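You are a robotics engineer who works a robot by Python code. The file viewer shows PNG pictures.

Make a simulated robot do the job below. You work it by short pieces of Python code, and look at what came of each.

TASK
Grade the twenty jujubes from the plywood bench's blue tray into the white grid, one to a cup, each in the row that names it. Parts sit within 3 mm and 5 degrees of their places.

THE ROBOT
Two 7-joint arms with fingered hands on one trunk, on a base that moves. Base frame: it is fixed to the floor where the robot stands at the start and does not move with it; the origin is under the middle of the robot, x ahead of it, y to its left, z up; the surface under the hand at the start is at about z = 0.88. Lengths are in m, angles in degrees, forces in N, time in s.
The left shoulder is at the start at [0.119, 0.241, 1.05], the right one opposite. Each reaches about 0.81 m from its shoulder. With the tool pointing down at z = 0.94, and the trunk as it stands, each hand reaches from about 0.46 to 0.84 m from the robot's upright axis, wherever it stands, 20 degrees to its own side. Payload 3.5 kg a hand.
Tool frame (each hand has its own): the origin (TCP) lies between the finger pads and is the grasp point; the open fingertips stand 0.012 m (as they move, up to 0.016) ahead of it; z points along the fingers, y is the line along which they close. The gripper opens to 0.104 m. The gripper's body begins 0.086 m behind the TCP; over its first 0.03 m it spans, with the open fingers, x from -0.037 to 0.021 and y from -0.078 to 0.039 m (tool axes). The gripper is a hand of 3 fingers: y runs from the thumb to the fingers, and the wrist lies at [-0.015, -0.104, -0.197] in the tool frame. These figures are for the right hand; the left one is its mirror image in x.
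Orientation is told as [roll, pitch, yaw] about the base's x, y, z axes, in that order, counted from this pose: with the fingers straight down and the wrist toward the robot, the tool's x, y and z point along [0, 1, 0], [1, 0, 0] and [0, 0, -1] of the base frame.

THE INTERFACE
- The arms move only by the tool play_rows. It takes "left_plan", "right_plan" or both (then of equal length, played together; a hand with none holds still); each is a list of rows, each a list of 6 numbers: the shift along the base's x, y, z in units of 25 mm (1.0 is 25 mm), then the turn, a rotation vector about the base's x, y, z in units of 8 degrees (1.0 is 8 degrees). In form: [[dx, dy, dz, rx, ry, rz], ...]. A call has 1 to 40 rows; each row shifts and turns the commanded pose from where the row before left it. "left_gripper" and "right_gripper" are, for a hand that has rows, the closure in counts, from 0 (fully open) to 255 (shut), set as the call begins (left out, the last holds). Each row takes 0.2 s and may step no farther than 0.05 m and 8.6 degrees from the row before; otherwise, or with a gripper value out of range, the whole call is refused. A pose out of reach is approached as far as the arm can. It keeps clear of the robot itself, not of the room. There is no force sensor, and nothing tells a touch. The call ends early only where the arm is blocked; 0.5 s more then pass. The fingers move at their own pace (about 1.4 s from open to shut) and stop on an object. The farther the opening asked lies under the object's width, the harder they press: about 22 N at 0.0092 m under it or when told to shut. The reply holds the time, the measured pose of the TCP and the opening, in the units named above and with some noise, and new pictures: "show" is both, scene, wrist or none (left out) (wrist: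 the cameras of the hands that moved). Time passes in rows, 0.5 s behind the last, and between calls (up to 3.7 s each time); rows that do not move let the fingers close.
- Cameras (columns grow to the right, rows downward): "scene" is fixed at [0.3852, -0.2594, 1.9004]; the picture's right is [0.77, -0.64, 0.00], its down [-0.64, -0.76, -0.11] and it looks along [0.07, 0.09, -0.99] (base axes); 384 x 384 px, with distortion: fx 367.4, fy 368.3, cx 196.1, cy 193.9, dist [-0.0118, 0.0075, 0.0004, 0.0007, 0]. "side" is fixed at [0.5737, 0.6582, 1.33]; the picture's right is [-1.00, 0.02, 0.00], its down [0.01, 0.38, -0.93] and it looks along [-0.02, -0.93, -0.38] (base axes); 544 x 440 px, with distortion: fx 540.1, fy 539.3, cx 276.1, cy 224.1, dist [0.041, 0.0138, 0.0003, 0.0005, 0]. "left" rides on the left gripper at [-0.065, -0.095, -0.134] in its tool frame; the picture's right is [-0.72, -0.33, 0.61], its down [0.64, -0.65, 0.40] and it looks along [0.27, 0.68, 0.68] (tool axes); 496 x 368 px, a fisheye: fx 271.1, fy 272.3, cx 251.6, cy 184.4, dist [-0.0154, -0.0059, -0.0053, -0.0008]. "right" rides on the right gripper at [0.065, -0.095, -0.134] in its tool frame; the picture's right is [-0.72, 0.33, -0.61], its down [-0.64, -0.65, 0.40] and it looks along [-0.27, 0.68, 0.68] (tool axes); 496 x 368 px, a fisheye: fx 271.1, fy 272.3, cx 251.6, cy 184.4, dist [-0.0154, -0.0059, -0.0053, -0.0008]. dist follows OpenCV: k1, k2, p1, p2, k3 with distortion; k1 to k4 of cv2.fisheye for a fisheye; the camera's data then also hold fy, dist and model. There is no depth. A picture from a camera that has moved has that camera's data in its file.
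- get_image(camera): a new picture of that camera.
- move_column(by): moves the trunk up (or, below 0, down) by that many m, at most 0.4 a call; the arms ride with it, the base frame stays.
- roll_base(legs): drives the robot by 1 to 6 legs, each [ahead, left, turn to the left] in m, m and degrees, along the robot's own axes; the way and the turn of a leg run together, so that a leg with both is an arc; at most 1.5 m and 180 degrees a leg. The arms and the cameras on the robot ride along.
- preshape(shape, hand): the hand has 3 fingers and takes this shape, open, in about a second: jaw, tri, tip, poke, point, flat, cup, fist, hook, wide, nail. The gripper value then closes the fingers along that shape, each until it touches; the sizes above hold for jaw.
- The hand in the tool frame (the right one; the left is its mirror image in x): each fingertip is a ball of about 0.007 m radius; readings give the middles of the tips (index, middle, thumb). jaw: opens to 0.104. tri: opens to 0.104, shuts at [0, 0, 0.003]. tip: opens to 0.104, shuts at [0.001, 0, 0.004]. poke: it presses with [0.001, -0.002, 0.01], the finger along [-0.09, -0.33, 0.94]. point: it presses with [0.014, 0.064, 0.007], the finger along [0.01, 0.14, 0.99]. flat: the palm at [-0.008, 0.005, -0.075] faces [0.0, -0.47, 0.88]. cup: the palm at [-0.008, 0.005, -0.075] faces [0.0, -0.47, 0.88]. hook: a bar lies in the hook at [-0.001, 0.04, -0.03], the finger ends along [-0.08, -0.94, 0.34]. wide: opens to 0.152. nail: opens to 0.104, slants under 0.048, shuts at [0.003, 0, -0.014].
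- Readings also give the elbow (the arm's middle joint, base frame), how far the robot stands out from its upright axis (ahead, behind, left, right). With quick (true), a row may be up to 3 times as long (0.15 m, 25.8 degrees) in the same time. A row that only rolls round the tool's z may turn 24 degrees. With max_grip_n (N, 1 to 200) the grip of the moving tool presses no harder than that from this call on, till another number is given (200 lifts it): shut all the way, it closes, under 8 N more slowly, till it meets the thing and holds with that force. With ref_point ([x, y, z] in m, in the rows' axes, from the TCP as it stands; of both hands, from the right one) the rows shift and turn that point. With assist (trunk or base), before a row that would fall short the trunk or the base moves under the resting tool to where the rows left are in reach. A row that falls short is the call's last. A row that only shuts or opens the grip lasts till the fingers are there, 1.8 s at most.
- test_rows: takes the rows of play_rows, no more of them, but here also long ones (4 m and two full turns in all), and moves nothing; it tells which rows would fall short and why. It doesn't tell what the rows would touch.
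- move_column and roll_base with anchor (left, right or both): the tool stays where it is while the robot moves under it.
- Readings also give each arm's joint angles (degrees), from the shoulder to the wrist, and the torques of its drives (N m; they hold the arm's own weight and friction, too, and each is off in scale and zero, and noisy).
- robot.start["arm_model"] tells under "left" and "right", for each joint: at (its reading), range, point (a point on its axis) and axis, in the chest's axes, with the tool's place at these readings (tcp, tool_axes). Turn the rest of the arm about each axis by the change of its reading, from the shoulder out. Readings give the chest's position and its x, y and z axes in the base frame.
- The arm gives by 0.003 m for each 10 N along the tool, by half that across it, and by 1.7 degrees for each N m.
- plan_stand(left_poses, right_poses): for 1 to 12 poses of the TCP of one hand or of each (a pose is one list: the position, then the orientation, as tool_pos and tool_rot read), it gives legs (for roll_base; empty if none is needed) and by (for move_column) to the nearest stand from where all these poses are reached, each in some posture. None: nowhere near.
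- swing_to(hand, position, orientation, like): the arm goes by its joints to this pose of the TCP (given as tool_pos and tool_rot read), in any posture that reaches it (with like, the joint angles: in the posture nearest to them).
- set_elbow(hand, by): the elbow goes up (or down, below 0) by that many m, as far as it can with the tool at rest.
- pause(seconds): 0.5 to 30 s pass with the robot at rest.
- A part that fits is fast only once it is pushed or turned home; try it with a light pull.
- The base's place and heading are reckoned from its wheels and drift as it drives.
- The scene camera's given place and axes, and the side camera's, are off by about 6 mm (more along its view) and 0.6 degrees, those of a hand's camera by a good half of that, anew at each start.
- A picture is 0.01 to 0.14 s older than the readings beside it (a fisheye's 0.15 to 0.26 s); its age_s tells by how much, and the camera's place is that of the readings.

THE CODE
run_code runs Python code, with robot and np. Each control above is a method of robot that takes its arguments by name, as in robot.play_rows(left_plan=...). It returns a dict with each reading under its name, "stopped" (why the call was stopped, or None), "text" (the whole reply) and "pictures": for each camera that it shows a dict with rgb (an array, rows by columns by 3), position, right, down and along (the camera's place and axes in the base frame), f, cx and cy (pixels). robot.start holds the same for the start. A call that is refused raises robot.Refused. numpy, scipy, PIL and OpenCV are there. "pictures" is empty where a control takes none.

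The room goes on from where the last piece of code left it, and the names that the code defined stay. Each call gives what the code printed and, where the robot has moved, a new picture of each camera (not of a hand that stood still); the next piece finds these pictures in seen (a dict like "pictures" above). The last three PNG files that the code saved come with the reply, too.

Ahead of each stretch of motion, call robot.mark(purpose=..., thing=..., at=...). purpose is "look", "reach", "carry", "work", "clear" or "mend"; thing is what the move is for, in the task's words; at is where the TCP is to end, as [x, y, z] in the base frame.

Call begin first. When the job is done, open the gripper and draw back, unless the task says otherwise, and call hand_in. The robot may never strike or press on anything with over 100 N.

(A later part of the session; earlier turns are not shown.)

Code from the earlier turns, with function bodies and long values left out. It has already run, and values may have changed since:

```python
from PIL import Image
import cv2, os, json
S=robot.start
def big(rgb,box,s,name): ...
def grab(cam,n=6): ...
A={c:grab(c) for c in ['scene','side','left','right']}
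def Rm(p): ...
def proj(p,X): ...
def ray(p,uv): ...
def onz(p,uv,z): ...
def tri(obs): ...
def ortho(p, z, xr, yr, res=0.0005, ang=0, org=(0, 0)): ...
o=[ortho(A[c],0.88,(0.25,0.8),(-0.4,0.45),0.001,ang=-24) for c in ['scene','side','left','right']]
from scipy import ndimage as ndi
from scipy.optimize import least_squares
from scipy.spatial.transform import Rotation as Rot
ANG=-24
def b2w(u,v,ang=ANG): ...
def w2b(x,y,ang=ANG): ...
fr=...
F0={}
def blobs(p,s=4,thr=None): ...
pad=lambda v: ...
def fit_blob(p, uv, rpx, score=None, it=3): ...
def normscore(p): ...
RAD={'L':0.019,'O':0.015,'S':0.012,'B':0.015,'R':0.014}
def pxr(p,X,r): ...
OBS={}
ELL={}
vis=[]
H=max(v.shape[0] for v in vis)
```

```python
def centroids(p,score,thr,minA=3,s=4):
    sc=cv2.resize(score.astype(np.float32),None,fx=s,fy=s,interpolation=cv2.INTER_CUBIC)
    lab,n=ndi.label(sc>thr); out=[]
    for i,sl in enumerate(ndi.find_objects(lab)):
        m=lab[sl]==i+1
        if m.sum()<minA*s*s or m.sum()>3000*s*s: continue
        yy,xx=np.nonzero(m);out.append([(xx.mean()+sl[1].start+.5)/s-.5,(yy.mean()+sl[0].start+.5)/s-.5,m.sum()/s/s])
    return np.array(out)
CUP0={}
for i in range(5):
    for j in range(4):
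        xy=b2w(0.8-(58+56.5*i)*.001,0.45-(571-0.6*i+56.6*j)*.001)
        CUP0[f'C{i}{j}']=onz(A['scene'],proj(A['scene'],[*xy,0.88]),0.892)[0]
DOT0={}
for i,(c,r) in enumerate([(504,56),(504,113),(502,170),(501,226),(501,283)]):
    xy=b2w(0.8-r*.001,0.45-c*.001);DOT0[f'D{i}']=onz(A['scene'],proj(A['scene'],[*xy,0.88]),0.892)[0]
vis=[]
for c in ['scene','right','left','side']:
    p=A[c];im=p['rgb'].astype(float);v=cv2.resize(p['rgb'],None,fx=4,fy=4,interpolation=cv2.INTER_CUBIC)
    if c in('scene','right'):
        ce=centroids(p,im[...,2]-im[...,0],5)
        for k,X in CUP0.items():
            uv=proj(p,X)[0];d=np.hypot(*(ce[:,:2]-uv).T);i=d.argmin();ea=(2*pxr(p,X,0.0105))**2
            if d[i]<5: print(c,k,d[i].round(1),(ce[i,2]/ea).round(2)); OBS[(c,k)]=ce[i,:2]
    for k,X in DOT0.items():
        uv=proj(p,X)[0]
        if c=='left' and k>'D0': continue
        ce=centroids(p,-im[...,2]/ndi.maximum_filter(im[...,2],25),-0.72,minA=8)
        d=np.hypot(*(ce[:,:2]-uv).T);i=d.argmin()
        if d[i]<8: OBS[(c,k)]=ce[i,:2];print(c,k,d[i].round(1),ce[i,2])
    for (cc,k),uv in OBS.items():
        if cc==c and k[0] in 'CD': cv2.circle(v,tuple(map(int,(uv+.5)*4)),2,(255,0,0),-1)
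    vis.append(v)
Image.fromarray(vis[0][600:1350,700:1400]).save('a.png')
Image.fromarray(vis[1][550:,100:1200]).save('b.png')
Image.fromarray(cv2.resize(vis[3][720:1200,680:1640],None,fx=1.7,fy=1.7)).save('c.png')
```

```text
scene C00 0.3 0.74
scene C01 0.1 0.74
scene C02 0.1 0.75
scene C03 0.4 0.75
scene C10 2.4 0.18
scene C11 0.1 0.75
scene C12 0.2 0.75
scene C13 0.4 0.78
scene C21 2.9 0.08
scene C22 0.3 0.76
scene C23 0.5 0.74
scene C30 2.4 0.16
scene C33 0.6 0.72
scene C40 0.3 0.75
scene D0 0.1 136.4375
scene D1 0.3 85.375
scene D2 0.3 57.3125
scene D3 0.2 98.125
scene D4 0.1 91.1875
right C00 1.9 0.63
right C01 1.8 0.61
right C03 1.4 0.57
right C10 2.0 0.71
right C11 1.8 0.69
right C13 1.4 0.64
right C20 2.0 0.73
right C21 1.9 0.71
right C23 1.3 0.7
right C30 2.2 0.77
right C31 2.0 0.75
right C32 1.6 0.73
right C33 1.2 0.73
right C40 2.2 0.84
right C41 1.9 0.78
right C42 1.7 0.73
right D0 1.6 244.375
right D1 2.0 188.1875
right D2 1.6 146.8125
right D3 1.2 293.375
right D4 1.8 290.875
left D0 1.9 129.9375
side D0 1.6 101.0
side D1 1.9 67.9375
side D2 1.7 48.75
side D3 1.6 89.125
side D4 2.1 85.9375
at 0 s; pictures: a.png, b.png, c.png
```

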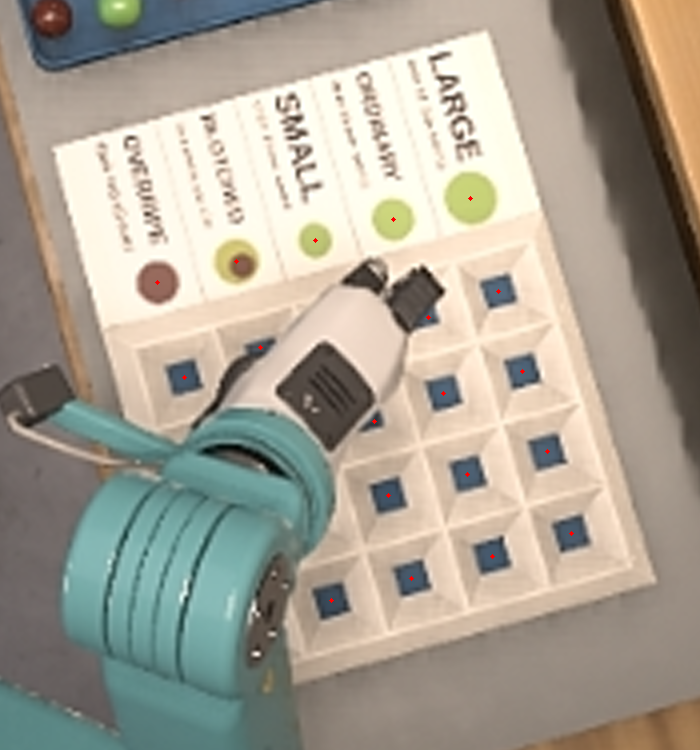

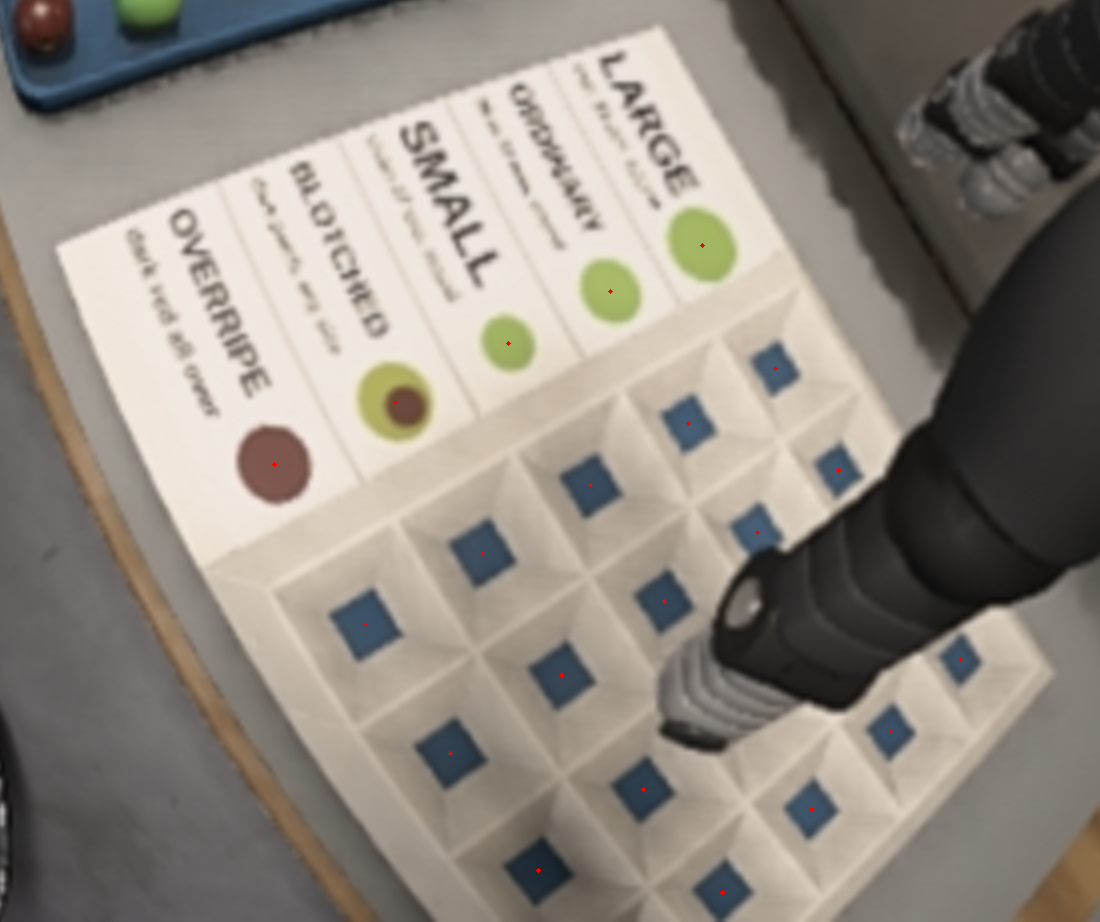

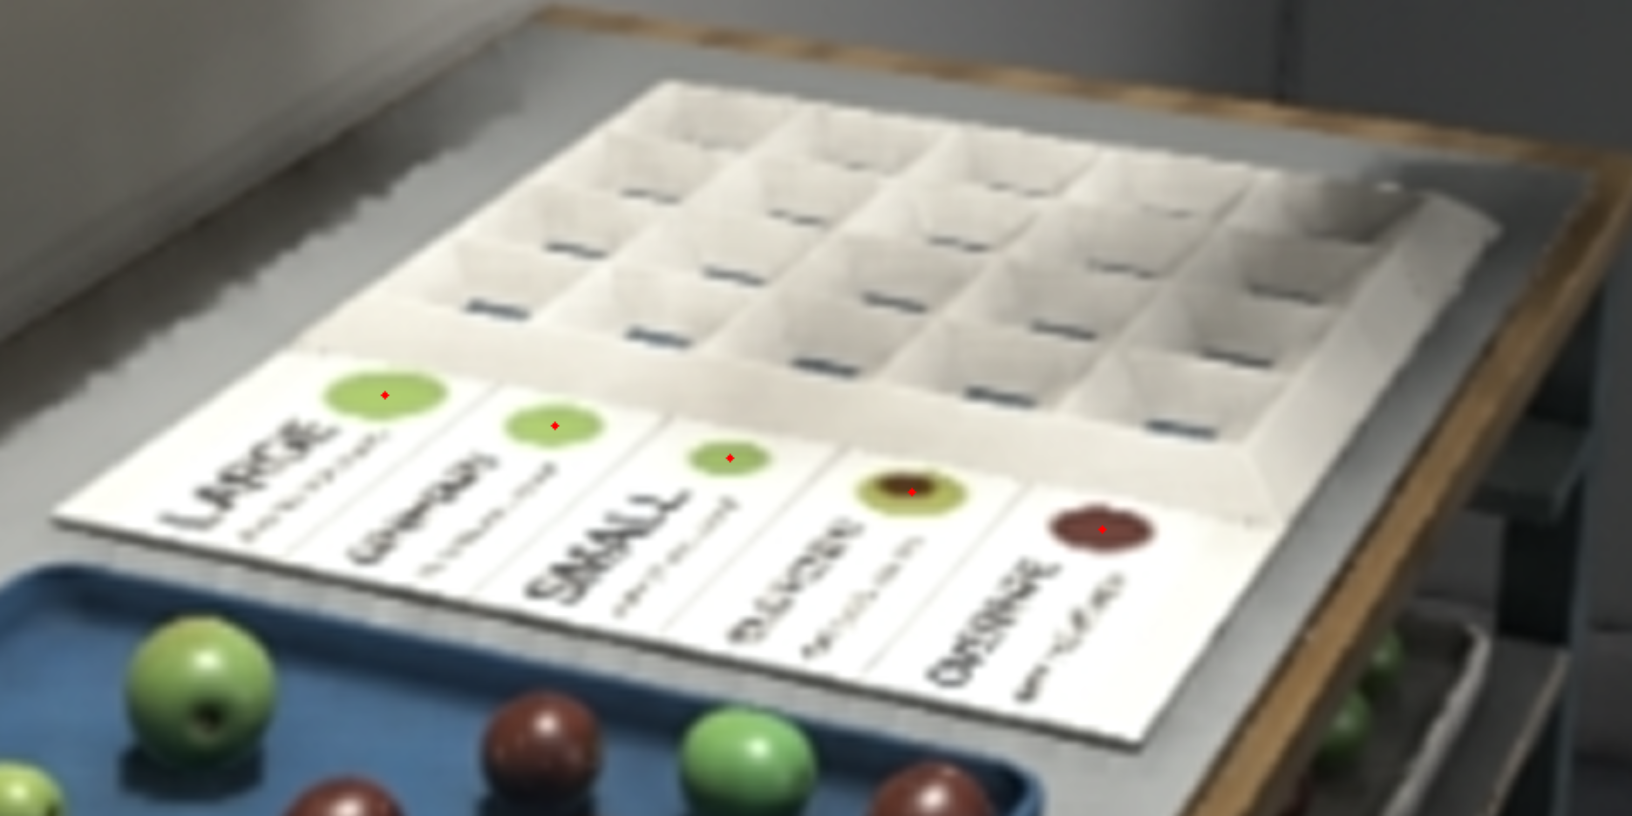

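```python
for k in [('scene','C10'),('scene','C21'),('scene','C30'),('right','C11'),('right','C13')]: OBS.pop(k,None)
def corr(p,q):
    # q: translation and rotation vector in the camera's own axes
    R=Rm(p);U,_,Vt=np.linalg.svd(R);R=U@Vt
    R2=Rot.from_rotvec(q[3:]).as_matrix().T@R
    o=dict(p);o['position']=p['position']+np.array(q[:3])@R;o['right'],o['down'],o['along']=R2;return o
cams=['scene','side','left','right']
SIG={'scene':[.004,.004,.008,.006,.006,.006],'side':[.004,.004,.008,.006,.006,.006],'left':[.0023,.0023,.0045,.0035,.0035,.0035],'right':[.0023,.0023,.0045,.0035,.0035,.0035]}
keys=list(F0)+list(DOT0)
X0=np.array([tri([(A[c],OBS[(c,k)]) for c in cams if (c,k) in OBS]) for k in keys])
def cupxyz(g,i,j):
    a=g[3];e1=np.array([np.cos(a),np.sin(a),0]);e2=np.array([-np.sin(a),np.cos(a),0])
    return g[:3]-(i-2)*g[4]*e1-(j-1.5)*g[4]*e2
g0=np.r_[np.mean(list(CUP0.values()),0),np.radians(-24.5),0.056]
def unpack(x):
    return {c:x[6*i:6*i+6] for i,c in enumerate(cams)},x[24:29],dict(zip(keys,x[29:].reshape(-1,3)))
def res(x):
    Q,g,X=unpack(x);r=[]
    C={c:corr(A[c],Q[c]) for c in cams}
    for (c,k),uv in OBS.items():
        Y=cupxyz(g,int(k[1]),int(k[2])) if k[0]=='C' else X[k]
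        r+=list((proj(C[c],Y)[0]-uv)/(0.15 if c!='side' else 0.25))
    for c in cams: r+=list(Q[c]/SIG[c])
    zs=np.array([X[k][2] for k in DOT0]);r+=list((zs-zs.mean())/0.0002)
    fz=np.array([X[k][2]-{'L':.0185,'O':.0148,'S':.0115,'B':.0148,'R':.0138}[k[0]] for k in F0]);r+=list((fz-fz.mean())/0.0008)
    return np.array(r)
s=least_squares(res,np.r_[np.zeros(24),g0,X0.ravel()],loss='soft_l1')
Q,G,X=unpack(s.x)
cov=np.linalg.inv(s.jac.T@s.jac);sd=np.sqrt(np.diag(cov))
print('rms',np.sqrt(np.mean(s.fun**2)))
for c in cams: print(c,(Q[c][:3]*1000).round(1),np.degrees(Q[c][3:]).round(2))
print(G.round(4),np.degrees(G[3]),sd[24:29].round(4),sd[29:32].round(4))
C={c:corr(A[c],Q[c]) for c in cams}
FR={}
for k in F0:
    def er(q):
        ax=np.array([np.cos(q[2])*np.cos(q[3]),np.sin(q[2])*np.cos(q[3]),np.sin(q[3])])
        M=q[0]**2*np.eye(3)+(q[1]**2-q[0]**2)*np.outer(ax,ax);r=[]
        for c in cams:
            w=ray(C[c],ELL[(c,k)][1]);d=X[k]-C[c]['position']
            n=w*(w@d)[:,None]-d;L=np.linalg.norm(n,axis=1);n/=L[:,None]
            r+=list((L-np.sqrt(np.einsum('ij,jk,ik->i',n,M,n))-q[4]*np.linalg.norm(d)/C[c]['f'])*1000)
        return np.r_[r,(q[4]-0.4)*30]
    best=min([least_squares(er,[.014,.016,a,0,0.4],loss='soft_l1',f_scale=.3) for a in (0,1,2)],key=lambda s:s.cost)
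    q=best.x;FR[k]=dict(p=X[k].copy(),a=q[0],b=q[1],az=(np.degrees(q[2])+90)%180-90,el=np.degrees(q[3]))
    print(k,X[k].round(4),'bench',w2b(*X[k][:2]).round(3),'d %.1f l %.1f az %.0f el %.0f bias %.2f bottom %.4f'%(q[0]*2e3,q[1]*2e3,FR[k]['az'],FR[k]['el'],q[4],X[k][2]-q[0]))
for k in DOT0: print(k,X[k].round(4))
for i in range(5): print([cupxyz(G,i,j)[:2].round(3).tolist() for j in range(4)])
```

```text
rms 0.559125552327605
scene [-1.3  0.3 -0.9] [0.09 0.2  0.03]
side [ 0.9 -0.8  1.3] [-0.1  -0.1  -0.13]
left [-1.  -0.5  4.9] [-0.37 -0.05  0.01]
right [-0.   0.9  0.2] [-0.12  0.14  0.05]
[ 0.4925 -0.4416  0.8892 -0.4316  0.0563] -24.730144974483174 [0.0026 0.003  0.004  0.0024 0.0004] [0.0036 0.0024 0.0036]
L1 [0.8051 0.0643 0.9096] bench [0.709 0.386] d 34.9 l 38.0 az -69 el 23 bias 0.44 bottom 0.8921
L2 [0.7524 0.0878 0.9092] bench [0.652 0.386] d 34.9 l 39.4 az -48 el -11 bias 0.41 bottom 0.8917
L3 [0.6286 0.0981 0.9091] bench [0.534 0.345] d 34.9 l 39.0 az 67 el 27 bias 0.40 bottom 0.8916
L4 [ 0.6857 -0.1284  0.9091] bench [0.679 0.162] d 33.9 l 37.2 az -77 el -8 bias 0.40 bottom 0.8922
O1 [ 0.7584 -0.0343  0.9055] bench [0.707 0.277] d 27.6 l 30.7 az 74 el 6 bias 0.40 bottom 0.8917
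O2 [ 0.6467 -0.0027  0.9059] bench [0.592 0.261] d 30.2 l 27.7 az 66 el 5 bias 0.40 bottom 0.8908
O3 [0.5977 0.0407 0.9051] bench [0.529 0.28 ] d 28.1 l 31.9 az -82 el -14 bias 0.39 bottom 0.8911
O4 [ 0.5552 -0.0952  0.9057] bench [0.546 0.139] d 28.2 l 31.5 az -36 el -1 bias 0.40 bottom 0.8915
S1 [0.7006 0.1148 0.9024] bench [0.593 0.39 ] d 21.9 l 23.6 az 17 el 27 bias 0.39 bottom 0.8915
S2 [0.7317 0.0448 0.9027] bench [0.65  0.339] d -21.2 l -23.8 az -39 el 19 bias 0.61 bottom 0.9133
S3 [ 0.7247 -0.0831  0.9023] bench [0.696 0.219] d 21.3 l -23.3 az -23 el -1 bias 0.40 bottom 0.8916
S4 [ 0.7491 -0.1168  0.9033] bench [0.732 0.198] d 23.7 l 20.5 az 53 el -35 bias 0.40 bottom 0.8914
B1 [0.7795 0.0086 0.9056] bench [0.709 0.325] d 27.9 l 29.4 az 84 el 18 bias 0.40 bottom 0.8916
B2 [ 0.7116 -0.018   0.9056] bench [0.657 0.273] d 27.8 l 31.3 az 87 el -39 bias 0.40 bottom 0.8917
B3 [0.6699 0.044  0.905 ] bench [0.594 0.313] d 28.2 l 31.2 az 3 el -5 bias 0.41 bottom 0.8909
B4 [ 0.5883 -0.0399  0.9053] bench [0.554 0.203] d 29.9 l 26.9 az 20 el -23 bias 0.41 bottom 0.8904
R1 [0.6564 0.1517 0.9051] bench [0.538 0.406] d 25.3 l 26.6 az -62 el -22 bias 0.40 bottom 0.8925
R2 [ 0.6469 -0.0665  0.9048] bench [0.618 0.202] d 25.7 l 22.5 az 88 el -70 bias 0.40 bottom 0.8920
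R3 [ 0.6029 -0.1058  0.9053] bench [0.594 0.149] d 25.9 l 22.9 az -26 el -82 bias 0.41 bottom 0.8924
R4 [ 0.5141 -0.0708  0.9052] bench [0.498 0.144] d 25.8 l -26.9 az 57 el 14 bias 0.41 bottom 0.8923
D0 [ 0.6585 -0.3516  0.8881]
D1 [ 0.6072 -0.3281  0.8881]
D2 [ 0.5562 -0.3046  0.8881]
D3 [ 0.505  -0.281   0.8881]
D4 [ 0.4539 -0.2573  0.888 ]
[[0.63, -0.412], [0.607, -0.463], [0.583, -0.514], [0.559, -0.565]]
[[0.579, -0.388], [0.555, -0.44], [0.532, -0.491], [0.508, -0.542]]
[[0.528, -0.365], [0.504, -0.416], [0.481, -0.467], [0.457, -0.518]]
[[0.477, -0.341], [0.453, -0.393], [0.43, -0.444], [0.406, -0.495]]
[[0.426, -0.318], [0.402, -0.369], [0.378, -0.42], [0.355, -0.471]]
at 0 s; pictures: none, as the robot has not moved
```

```python
big(A['side']['rgb'],(30,0,450,170),4,'a.png')
def planeview(p,org,e1,e2,r1,r2,res=0.00025,grid=0.01):
    a=np.arange(r1[0],r1[1],res);b=np.arange(r2[0],r2[1],res)
    Bg,Ag=np.meshgrid(b,a,indexing='ij')
    W=(np.array(org)+Ag[...,None]*np.array(e1)+Bg[...,None]*np.array(e2)).reshape(-1,3)
    uv=proj(p,W).reshape(Ag.shape+(2,)).astype(np.float32)
    v=cv2.remap(p['rgb'],uv[...,0],uv[...,1],cv2.INTER_CUBIC)
    if grid:
        for x in np.arange(np.ceil(r1[0]/grid),r1[1]/grid):
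            for y in np.arange(np.ceil(r2[0]/grid),r2[1]/grid):
                cv2.circle(v,(int((x*grid-r1[0])/res),int((y*grid-r2[0])/res)),3 if (x==0 or y==0) else 1,(255,255,0),-1)
    return v
v=planeview(C['side'],S['left_tool_pos'],[1,0,0],[0,0,-1],(-.12,.12),(-.15,.04))
for t in S['left_fingertips']:
    cv2.circle(v,(int((t[1]+.12)/.00025),int((t[2]+.15)/.00025)),28,(255,0,0),1)
Image.fromarray((255*(v/255.)**0.7).astype(np.uint8)).save('b.png')
big(A['scene']['rgb'],(0,0,384,384),3,'c.png')
```

```text
at 0 s; pictures: a.png, b.png, c.png
```

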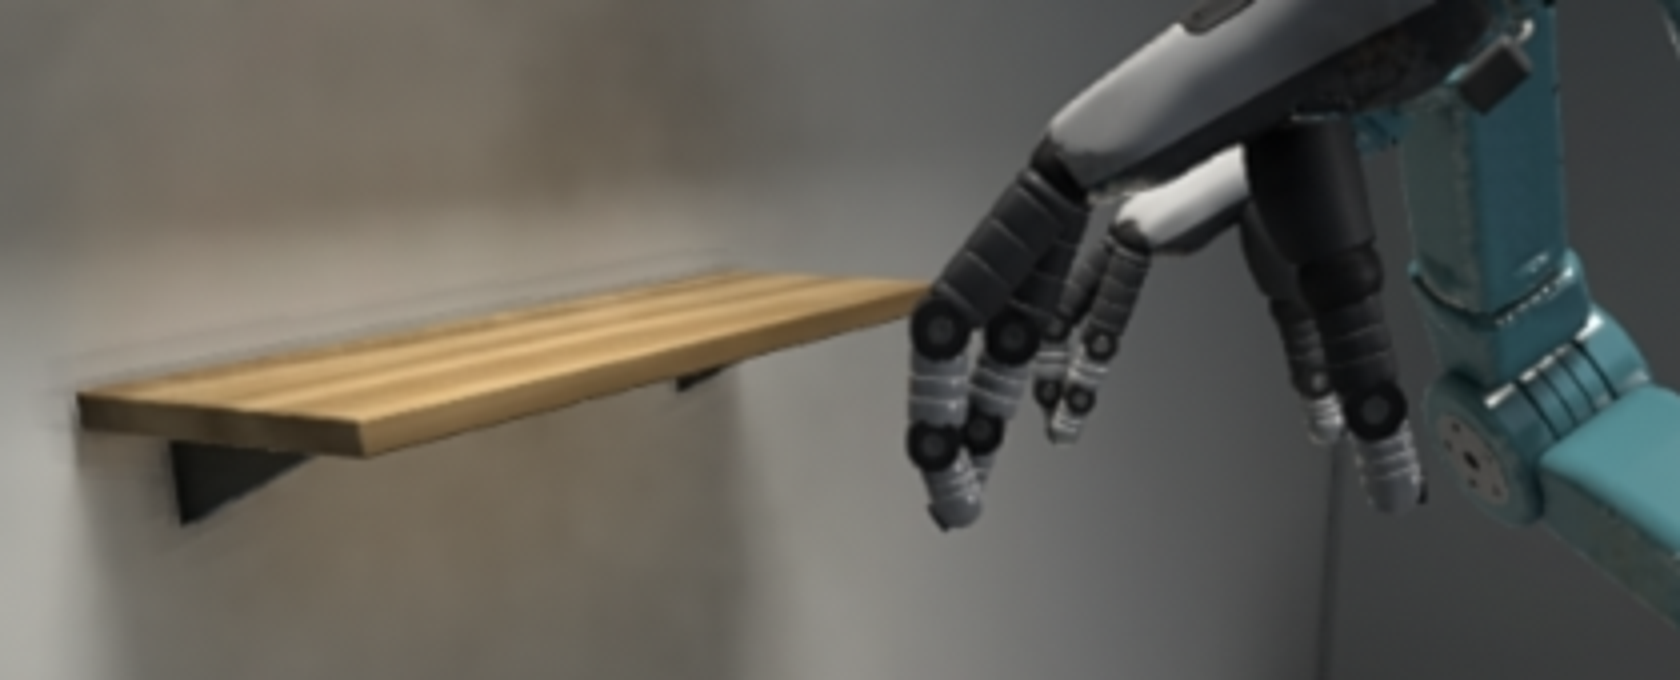

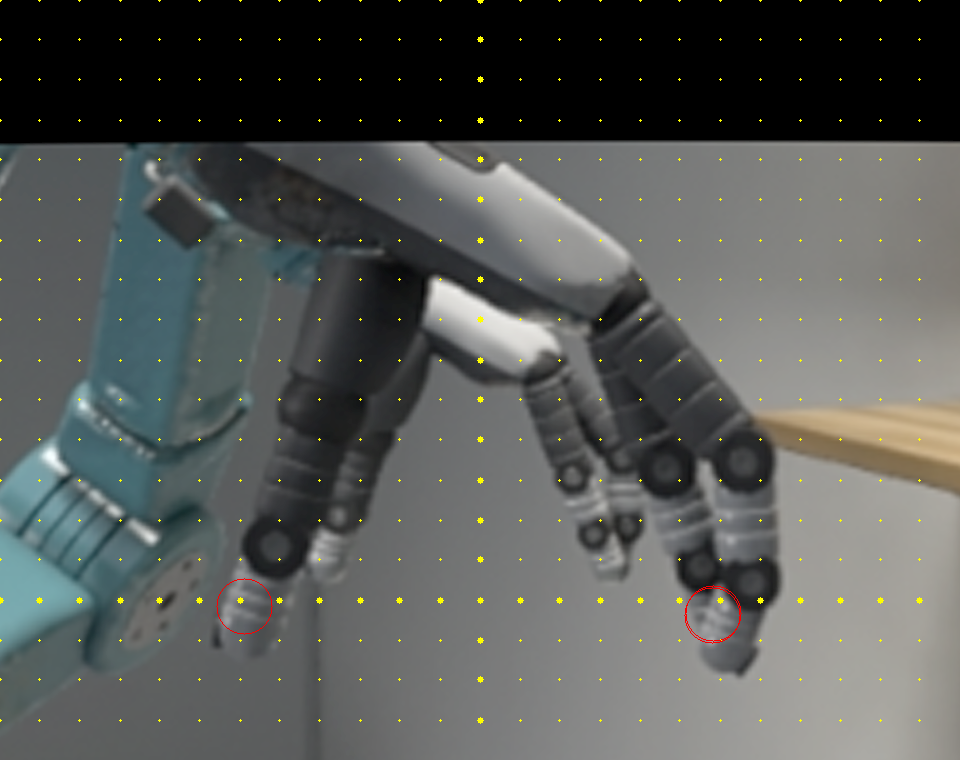

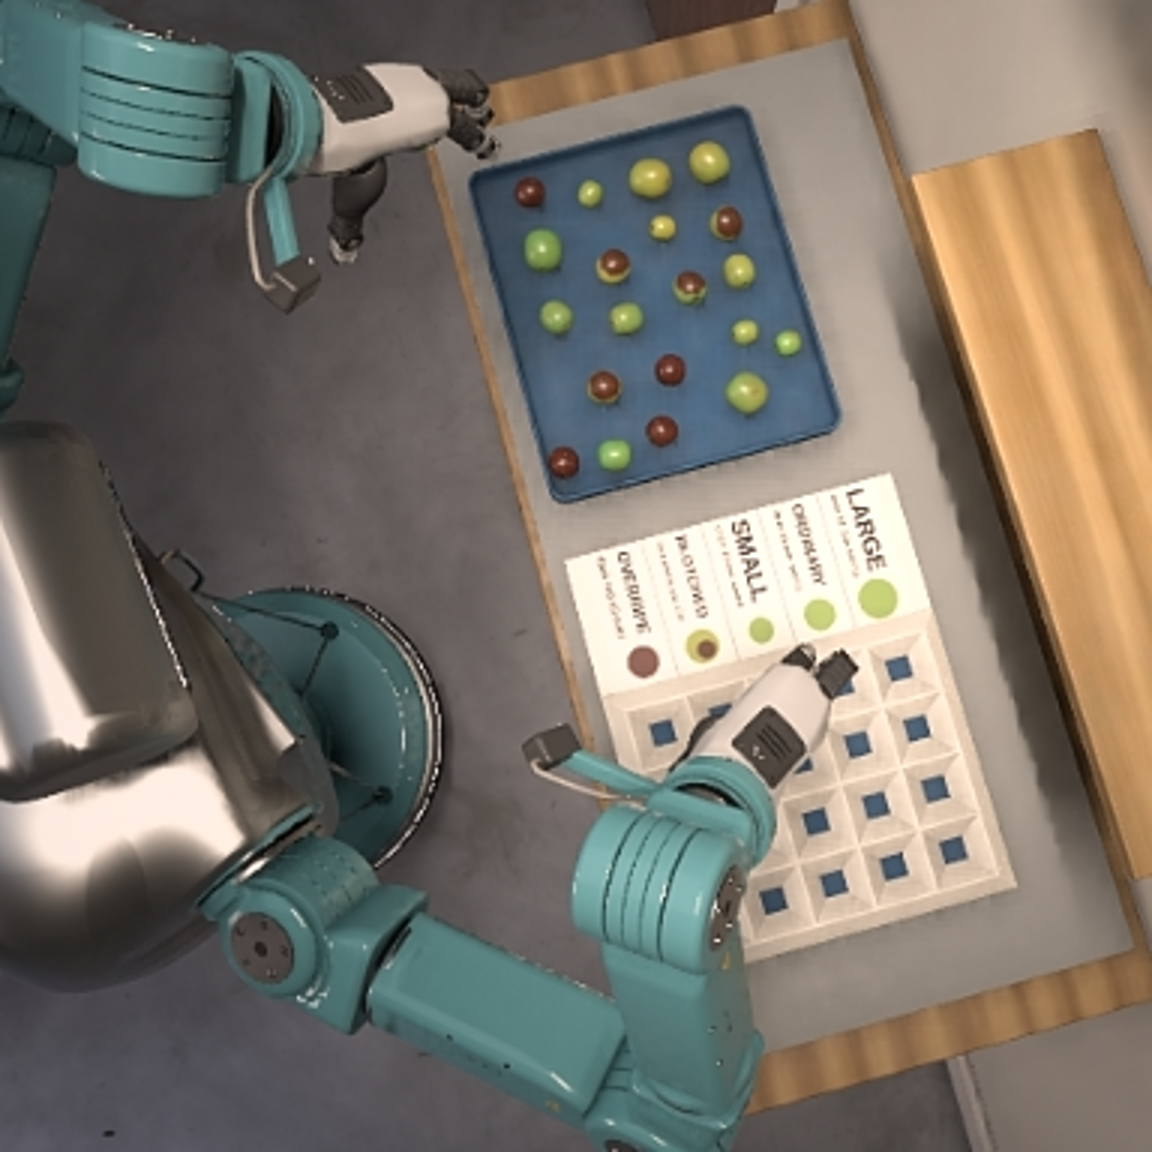

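```python
def t2(*obs):
    o=[(C[c],uv) for c,uv in obs];Y=tri(o)
    return Y.round(4),w2b(*Y[:2]).round(4),[(proj(p,Y)[0]-uv).round(1).tolist() for p,uv in o]
u4=lambda x,y,ox,oy,s=4:((x+.5)/s-.5+ox,(y+.5)/s-.5+oy)
print('shelf front top corner',t2(('scene',u4(912,177,0,0,3)),('side',u4(360,422,30,0))))
print('shelf back top corner',t2(('scene',u4(1096,129,0,0,3)),('side',u4(80,394,30,0))))
# cup rim corners
print('rim near-left',t2(('scene',u4(137,349,175,150)),('right',u4(272,589,25,137.5)),('side',u4(1245/1.7,446/1.7,170,180))))
print('rim far-left',t2(('scene',u4(530,243,175,150)),('right',u4(799,286,25,137.5)),('side',u4(372/1.7,296/1.7,170,180))))
print('card near-left',t2(('scene',u4(54,148,175,150)),('right',u4(55,246,25,137.5)),('side',u4(1138/1.7,742/1.7,170,180))))
print('card far-left',t2(('scene',u4(487,31,175,150)),('right',u4(660,26,25,137.5)),('side',u4(52/1.7,515/1.7,170,180))))
e1=np.r_[b2w(1,0),0];e2=np.r_[b2w(0,1),0]
ims=[planeview(C[c],[0,0,0.903],-e2,-e1,(-.46,-.08),(-.79,-.45),res=0.0005) for c in cams]
Image.fromarray(np.vstack([np.hstack(ims[:2]),np.hstack(ims[2:])])).save('a.png')
AM=S['arm_model']
def fk(h,q,chest_p,chest_R):
    m=AM[h];R=np.eye(3);t=np.zeros(3);pts=[]
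    for i in range(7):
        ax=np.array(m['axis'][i]);ax=ax/np.linalg.norm(ax);p=np.array(m['point'][i])
        pts.append(R@p+t)
        Ri=Rot.from_rotvec(ax*np.radians(q[i]-m['at'][i])).as_matrix()
        t=R@(p-Ri@p)+t;R=R@Ri
    tcp=R@np.array(m['tcp'])+t;T=R@np.array(m['tool_axes']).T
    return chest_p+chest_R@tcp,chest_R@T,chest_p+np.array(pts)@chest_R.T
R0=np.array([[0,1,0],[1,0,0],[0,0,-1.]]).T
def toolR(rpy): return Rot.from_euler('xyz',rpy,degrees=True).as_matrix()@R0
print(fk('right',S['right_joint angles'],np.array(S['chest position']),np.array(S['chest axes']).T))
for h in ('left','right'):
  poses=[[*FR[k]['p'],0,0,y] for k,y in (('L1',0),('R1',0),('R4',0),('S4',0))]+[[*cupxyz(G,i,j)[:2],0.91,0,0,-25] for i,j in((0,0),(0,3),(4,0),(4,3))]
  r=robot.plan_stand(**{h+'_poses':poses});print(h,r['text'] if isinstance(r,dict) and 'text' in r else r)
```

```text
shelf front top corner (array([ 0.7831, -0.1248,  1.1942]), array([0.7662, 0.2045]), [[-0.1, 0.1], [-0.1, -0.1]])
shelf back top corner (array([ 0.9014, -0.1796,  1.195 ]), array([0.8965, 0.2026]), [[-0.3, 0.4], [-0.6, -0.4]])
rim near-left (array([ 0.4126, -0.2823,  0.9013]), array([ 0.4918, -0.09  ]), [[-0.3, 0.0], [-0.1, 0.5], [-0.8, -0.1]])
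rim far-left (array([ 0.6657, -0.3994,  0.901 ]), array([ 0.7706, -0.0941]), [[-0.1, -0.2], [-0.3, 0.6], [-0.4, -0.3]])
card near-left (array([ 0.4583, -0.1391,  0.8867]), array([0.4752, 0.0593]), [[-0.3, -0.1], [0.3, 0.3], [-0.2, -0.1]])
card far-left (array([ 0.7454, -0.2708,  0.8876]), array([0.7911, 0.0558]), [[-0.1, -0.1], [-0.1, 0.3], [-0.3, -0.2]])
(array([ 0.45946416, -0.33207015,  1.16443001]), array([[-4.98308054e-04,  1.00000862e+00,  3.62090013e-04],
       [ 1.00000030e+00,  4.95547435e-04,  2.34693269e-04],
       [ 2.05027187e-04,  3.62626289e-04, -1.00000865e+00]]), array([[ 0.119312  , -0.1732    ,  1.050142  ],
       [ 0.119312  , -0.2402    ,  1.050142  ],
       [ 0.15834394, -0.31931535,  1.07038407],
       [ 0.26081353, -0.49206522,  1.14139666],
       [ 0.30092595, -0.46045624,  1.21988931],
       [ 0.35499472, -0.34721339,  1.36157217],
       [ 0.38810211, -0.34718349,  1.31765359]]))
left legs: [[0.15, -0.075, 0.0], [0.0, 0.0, -90.0]]
by: 0.3
right legs: [[0.0, 0.075, 0.0], [0.0, 0.0, 15.0]]
by: -0.1
at 0 s; pictures: scene, side, a.png
```

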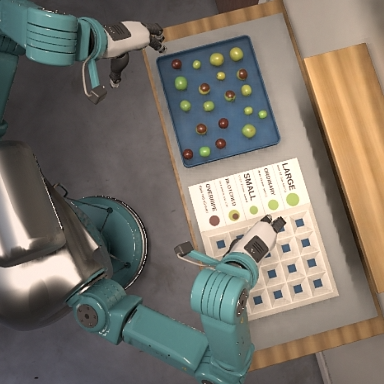

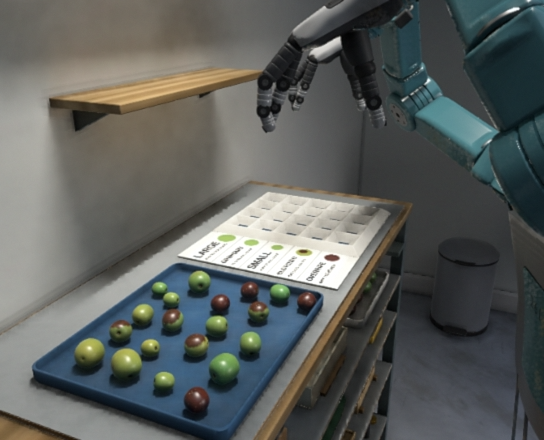

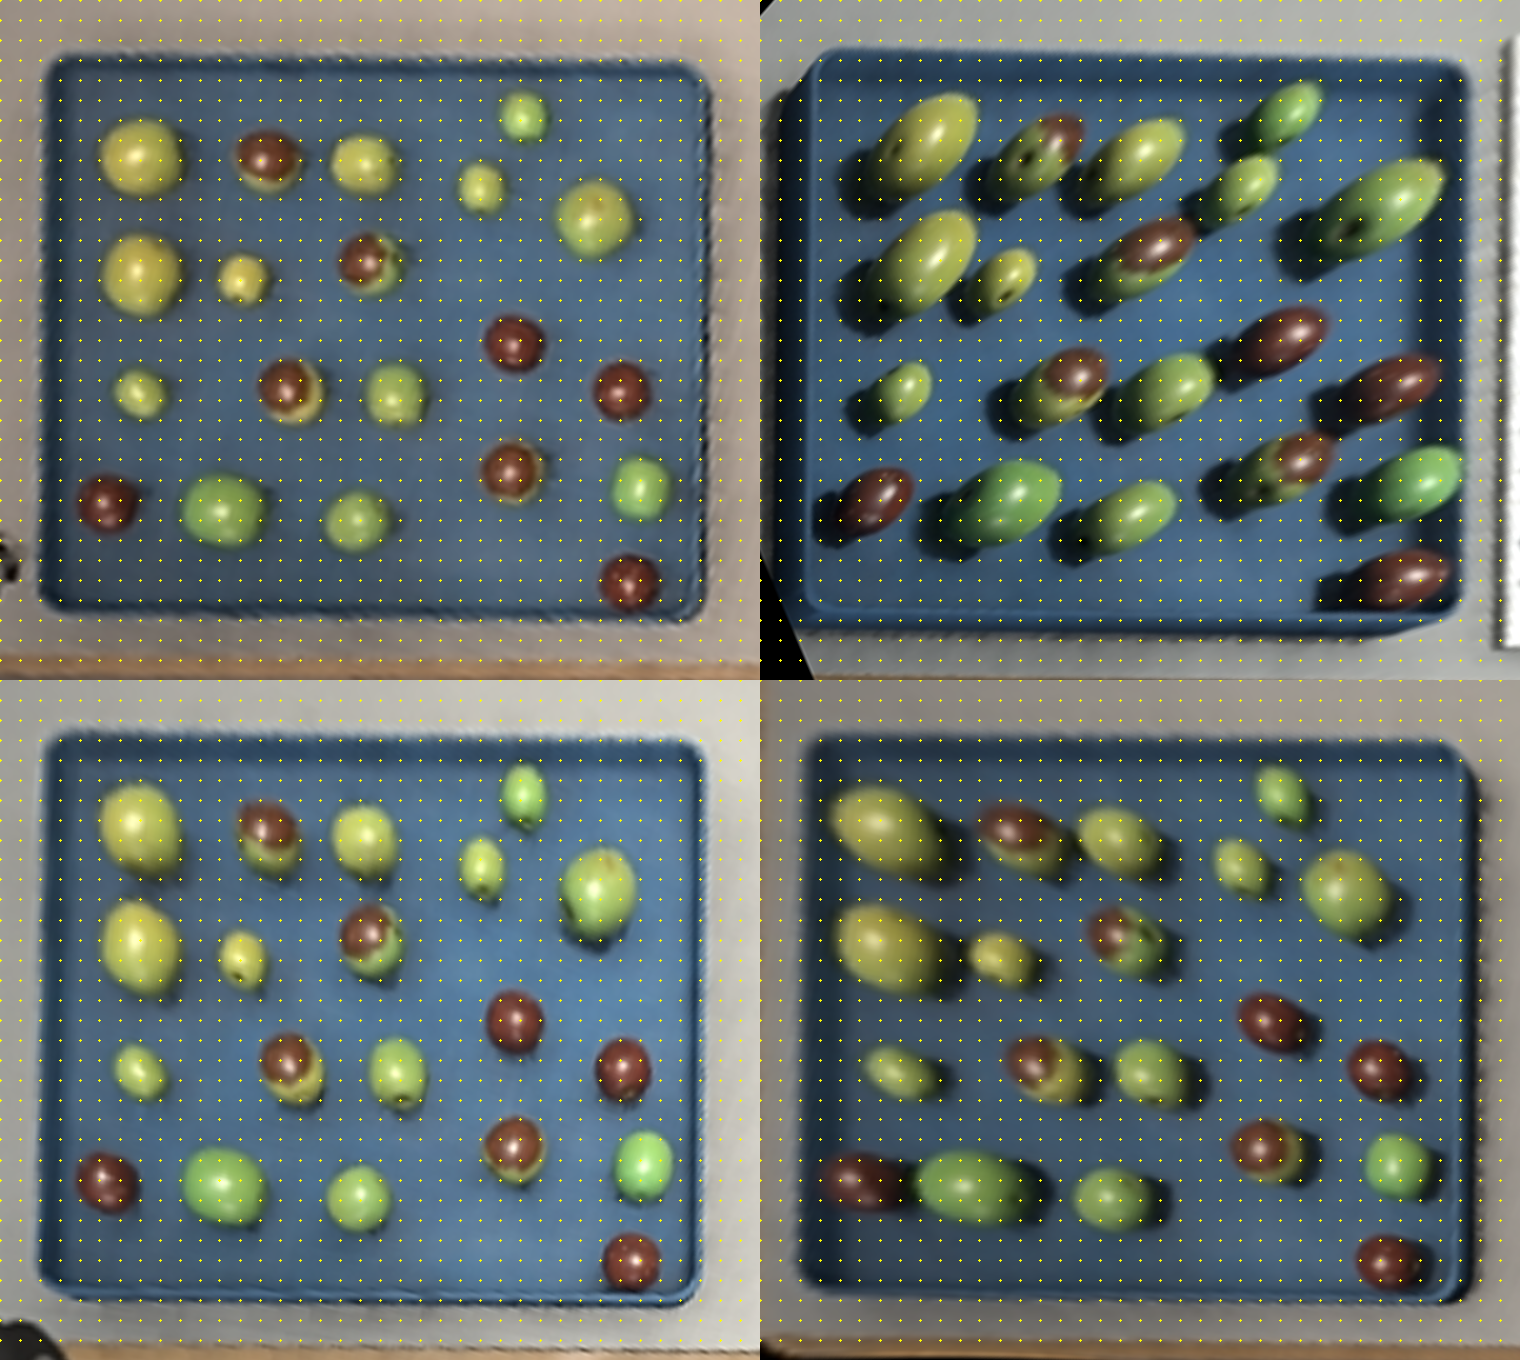

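```python
CP=np.array(S['chest position']);CR=np.array(S['chest axes']).T
def rodr(ax,a):
    K=np.array([[0,-ax[2],ax[1]],[ax[2],0,-ax[0]],[-ax[1],ax[0],0]]);return np.eye(3)+np.sin(a)*K+(1-np.cos(a))*K@K
AX={h:[np.array(a)/np.linalg.norm(a) for a in AM[h]['axis']] for h in AM}
def fkj(h,q):
    m=AM[h];R=np.eye(3);t=np.zeros(3);pts=[];axs=[]
    for i in range(7):
        p=np.array(m['point'][i]);pts.append(R@p+t);axs.append(R@AX[h][i])
        Ri=rodr(AX[h][i],np.radians(q[i]-m['at'][i]));t=R@(p-Ri@p)+t;R=R@Ri
    tcp=R@np.array(m['tcp'])+t;T=R@np.array(m['tool_axes']).T
    pts=np.array(pts);axs=np.array(axs)
    J=np.vstack([np.cross(axs,tcp-pts).T,axs.T])
    return tcp,T,pts,J
LO,HI=np.array(AM['right']['range']).T
def ik(p,R,q0,h='right',n=60):
    q=np.array(q0,float)
    for it in range(n):
        t,T,pts,J=fkj(h,q)
        e=np.r_[p-t,Rot.from_matrix(R@T.T).as_rotvec()*0.3];J[3:]*=0.3
        Jp=J.T@np.linalg.inv(J@J.T+1e-4*np.eye(6))
        g=(np.exp(-(q-LO)/12)-np.exp(-(HI-q)/12))*(0.25 if it<n-8 else 0)
        dq=Jp@e+(np.eye(7)-Jp@J)@g
        dq*=min(1,0.3/max(abs(dq).max(),1e-9))
        q=np.clip(q+np.degrees(dq),LO,HI)
    return q,np.linalg.norm(e),pts
def stand_eval(bx,by,hd,poses,verbose=False):
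    Rb=Rot.from_euler('z',hd,degrees=True).as_matrix();cp=np.array([bx,by,0])+Rb@CP;cr=Rb@CR
    out=[]
    for nm,p,yaw in poses:
        q,e,pts=ik(cr.T@(np.array(p)-cp),cr.T@toolR([0,0,yaw]),[90,50,-50,80,80,-80,20],n=40)
        mg=np.minimum(q-LO,HI-q);out.append((mg.min() if e<.002 else -e*1000,q[3]))
        if verbose: print(nm,yaw,q.round(0),'err %.4f'%e,'elbow',(cp+cr@pts[3]).round(2))
    return np.array(out)
poses=[(k,FR[k]['p'],y) for k,y in (('L1',0),('L1',-25),('R1',-10),('R4',53),('R4',-10),('S4',-25))]+[(f'C{i}{j}',[*cupxyz(G,i,j)[:2],0.93],-25) for i,j in((0,0),(0,3),(4,0),(4,3))]
for hd in (-25,-10,5):
  for u in (0.0,0.06,0.12):
    for v in (0.12,0.2,0.28):
        o=stand_eval(*b2w(u,v),hd,poses);print(hd,u,v,b2w(u,v).round(2),o[:,0].round(0),'minelbow',o[:,1].min().round(0))
```

```text
-25 0.0 0.12 [0.05 0.11] [-291. -282. -159.   42.   28. -107.   39.   43.   16.   27.] minelbow 19.0
-25 0.0 0.2 [0.08 0.18] [-193. -200.    1.   36.   20.   18.   41.   -5.   19.   39.] minelbow 16.0
-25 0.0 0.28 [0.11 0.26] [-34. -56.  18.  33.  14.  33.  43. -48.  27.  47.] minelbow 2.0
-25 0.06 0.12 [0.1  0.09] [-272. -224. -156.   28.   20.   12.   34.   39.    3.   16.] minelbow 8.0
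-25 0.06 0.2 [0.14 0.16] [ -77. -230.    2.   21.    9.   28.   37.   41.    7.   28.] minelbow 2.0
-25 0.06 0.28 [0.17 0.23] [16.  9. 18. 19.  1. 32. 39. 24. 15. 43.] minelbow 26.0
-25 0.12 0.12 [0.16 0.06] [-215. -184. -147.   16.   11.   19.   31.   38.  -63.    6.] minelbow 20.0
-25 0.12 0.2 [0.19 0.13] [  5. -50.   1.   8. -12.  28.  34.  40. -35.  19.] minelbow 46.0
-25 0.12 0.28 [0.22 0.21] [ 22.  15.  16.   5. -80.  28.  37.  40.   5.  31.] minelbow 60.0
-10 0.0 0.12 [0.05 0.11] [ -38. -134.    8.   25.   14.   31.   35.   41.    5.   21.] minelbow 8.0
-10 0.0 0.2 [0.08 0.18] [20. 10. 25. 20.  5. 30. 38. 42. 10. 27.] minelbow 30.0
-10 0.0 0.28 [0.11 0.26] [ 38.  29.  26.  20.   0.  31.  40. -24.  20.  30.] minelbow 6.0
-10 0.06 0.12 [0.1  0.09] [   7. -108.    7.   12.    5.   26.   31.   42.  -56.   12.] minelbow 14.0
-10 0.06 0.2 [0.14 0.16] [ 28.  20.  23.   6. -47.  26.  36.  43.  -4.  17.] minelbow 60.0
-10 0.06 0.28 [0.17 0.23] [ 34.  25.  26.   6. -92.  27.  41.  40.  11.  20.] minelbow 45.0
-10 0.12 0.12 [0.16 0.06] [  14.    4.    5.    1.  -19.   24.   28.   43. -147.    5.] minelbow 46.0
-10 0.12 0.2 [0.19 0.13] [  31.   23.   18.  -45. -123.   23.   33.   49.  -75.    9.] minelbow 76.0
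-10 0.12 0.28 [0.22 0.21] [  30.   24.   21.  -52. -185.   23.   42.   49.    3.   11.] minelbow 67.0
5 0.0 0.12 [0.05 0.11] [35. 26. 24. 11. -5. 25. 38. 49. -9.  8.] minelbow 43.0
5 0.0 0.2 [0.08 0.18] [ 34.  24.  24.   9. -61.  26.  46.  48.   8.   8.] minelbow 51.0
5 0.0 0.28 [0.11 0.26] [ 33.  23.  21.  12. -83.  29.  50. -19.   9.  13.] minelbow 16.0
5 0.06 0.12 [0.1  0.09] [ 32.  22.  24. -13. -73.  21.  34.  35. -85.   2.] minelbow 64.0
5 0.06 0.2 [0.14 0.16] [  29.   22.   24.  -36. -145.   21.   39.   36.    0.    2.] minelbow 71.0
5 0.06 0.28 [0.17 0.23] [  29.   21.   12.   -4. -189.   24.   35.   39.    2.    5.] minelbow 41.0
5 0.12 0.12 [0.16 0.06] [  28.   21.   23. -104. -126.   20.   20.   24. -128.  -23.] minelbow 78.0
5 0.12 0.2 [0.19 0.13] [  26.   22.   23. -145. -209.   18.   28.   25.  -31.  -13.] minelbow 86.0
5 0.12 0.28 [0.22 0.21] [  25.   21.    6.  -93. -240.   14.   24.   31.  -23.    1.] minelbow 62.0
at 0 s; pictures: none, as the robot has not moved
```

```python
for st in ((0.08,0.18,-10),(0.13,0.21,-18),(0.06,0.15,-4)):
    print(st);stand_eval(*st,poses,True)
```

```text
(0.08, 0.18, -10)
L1 0 [107.  -4. -74.  42.  57. -70.  36.] err 0.0000 elbow [ 0.46 -0.08  1.06]
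L1 -25 [110. -15. -78.  27.  51. -77.  58.] err 0.0000 elbow [ 0.45 -0.02  1.07]
R1 -10 [114.   1. -89.  87.  61. -88.  86.] err 0.0000 elbow [ 0.45 -0.11  1.09]
R4 53 [ 84.  59. -52. 124.  91. -75.  -1.] err 0.0000 elbow [ 0.28 -0.35  1.  ]
R4 -10 [111.  52. -83. 139.  64. -92.  85.] err 0.0000 elbow [ 0.32 -0.33  1.07]
S4 -25 [103.  26. -75.  75.  51. -85.  61.] err 0.0000 elbow [ 0.42 -0.23  1.04]
C00 -25 [ 94.  63. -57.  78.  64. -77.  25.] err 0.0000 elbow [ 0.27 -0.36  1.03]
C03 -25 [ 96.  66. -49.  48.  70. -73.  -9.] err 0.0000 elbow [ 0.25 -0.36  1.04]
C40 -25 [ 77. 107. -48. 134.  78. -69.  50.] err 0.0000 elbow [ 0.06 -0.36  1.1 ]
C43 -25 [ 83. 120. -64. 109.  98. -55.   9.] err 0.0000 elbow [-0.   -0.33  1.11]
(0.13, 0.21, -18)
L1 0 [106.  -4. -77.  53.  59. -72.  40.] err 0.0000 elbow [ 0.47 -0.1   1.06]
L1 -25 [110. -12. -82.  45.  54. -81.  64.] err 0.0000 elbow [ 0.47 -0.06  1.07]
R1 -10 [116.  -2. -90.  94.  63. -87.  89.] err 0.0000 elbow [ 0.46 -0.11  1.1 ]
R4 53 [ 85.  56. -53. 125.  94. -75.  -5.] err 0.0000 elbow [ 0.27 -0.34  1.  ]
R4 -10 [110.  51. -81. 142.  65. -91.  82.] err 0.0000 elbow [ 0.31 -0.33  1.07]
S4 -25 [104.  23. -76.  80.  53. -84.  61.] err 0.0000 elbow [ 0.42 -0.23  1.04]
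C00 -25 [ 96.  57. -58.  76.  65. -77.  21.] err 0.0000 elbow [ 0.27 -0.34  1.03]
C03 -25 [101.  56. -51.  40.  70. -73. -16.] err 0.0000 elbow [ 0.27 -0.34  1.05]
C40 -25 [ 77. 102. -47. 132.  79. -69.  43.] err 0.0000 elbow [ 0.05 -0.33  1.09]
C43 -25 [ 76. 113. -57. 104. 101. -55.   2.] err 0.0000 elbow [ 0.01 -0.31  1.11]
(0.06, 0.15, -4)
L1 0 [106.   0. -73.  43.  55. -72.  39.] err 0.0000 elbow [ 0.47 -0.09  1.06]
L1 -25 [109. -11. -77.  26.  48. -78.  59.] err 0.0000 elbow [ 0.46 -0.03  1.07]
R1 -10 [114.   4. -90.  85.  61. -90.  87.] err 0.0000 elbow [ 0.46 -0.11  1.09]
R4 53 [ 83.  63. -51. 127.  90. -74.   4.] err 0.0000 elbow [ 0.3  -0.37  1.  ]
R4 -10 [115.  54. -86. 140.  64. -94.  90.] err 0.0000 elbow [ 0.34 -0.34  1.08]
S4 -25 [103.  31. -75.  77.  51. -86.  64.] err 0.0000 elbow [ 0.43 -0.25  1.04]
C00 -25 [ 91.  71. -55.  84.  64. -78.  30.] err 0.0000 elbow [ 0.27 -0.38  1.03]
C03 -25 [ 88.  77. -46.  59.  73. -73.  -1.] err 0.0000 elbow [ 0.23 -0.39  1.04]
C40 -25 [ 80. 114. -52. 138.  78. -68.  55.] err 0.0000 elbow [ 0.06 -0.38  1.11]
C43 -25 [ 90. 127. -69. 114.  95. -57.  12.] err 0.0000 elbow [-0.01 -0.34  1.1 ]
at 0 s; pictures: none, as the robot has not moved
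```

```python
ims=[]
for c in ['scene','left','right']:
    v=planeview(C[c],[0,0,0],[0,-1,0],[-1,0,0],(-1.6,0.6),(-1.2,0.6),res=0.004,grid=0.2)
    v=(255*(v/255.)**0.7).astype(np.uint8)
    cv2.circle(v,(int((1.6-0.18)/.004),int((1.2-.08)/.004)),int(.24/.004),(255,0,0),1)
    ims.append(v)
Image.fromarray(np.hstack(ims)).save('a.png')
big((255*(A['left']['rgb']/255.)**0.6).astype(np.uint8),(0,0,496,368),3,'b.png')
```

```text
at 0 s; pictures: a.png, b.png
```

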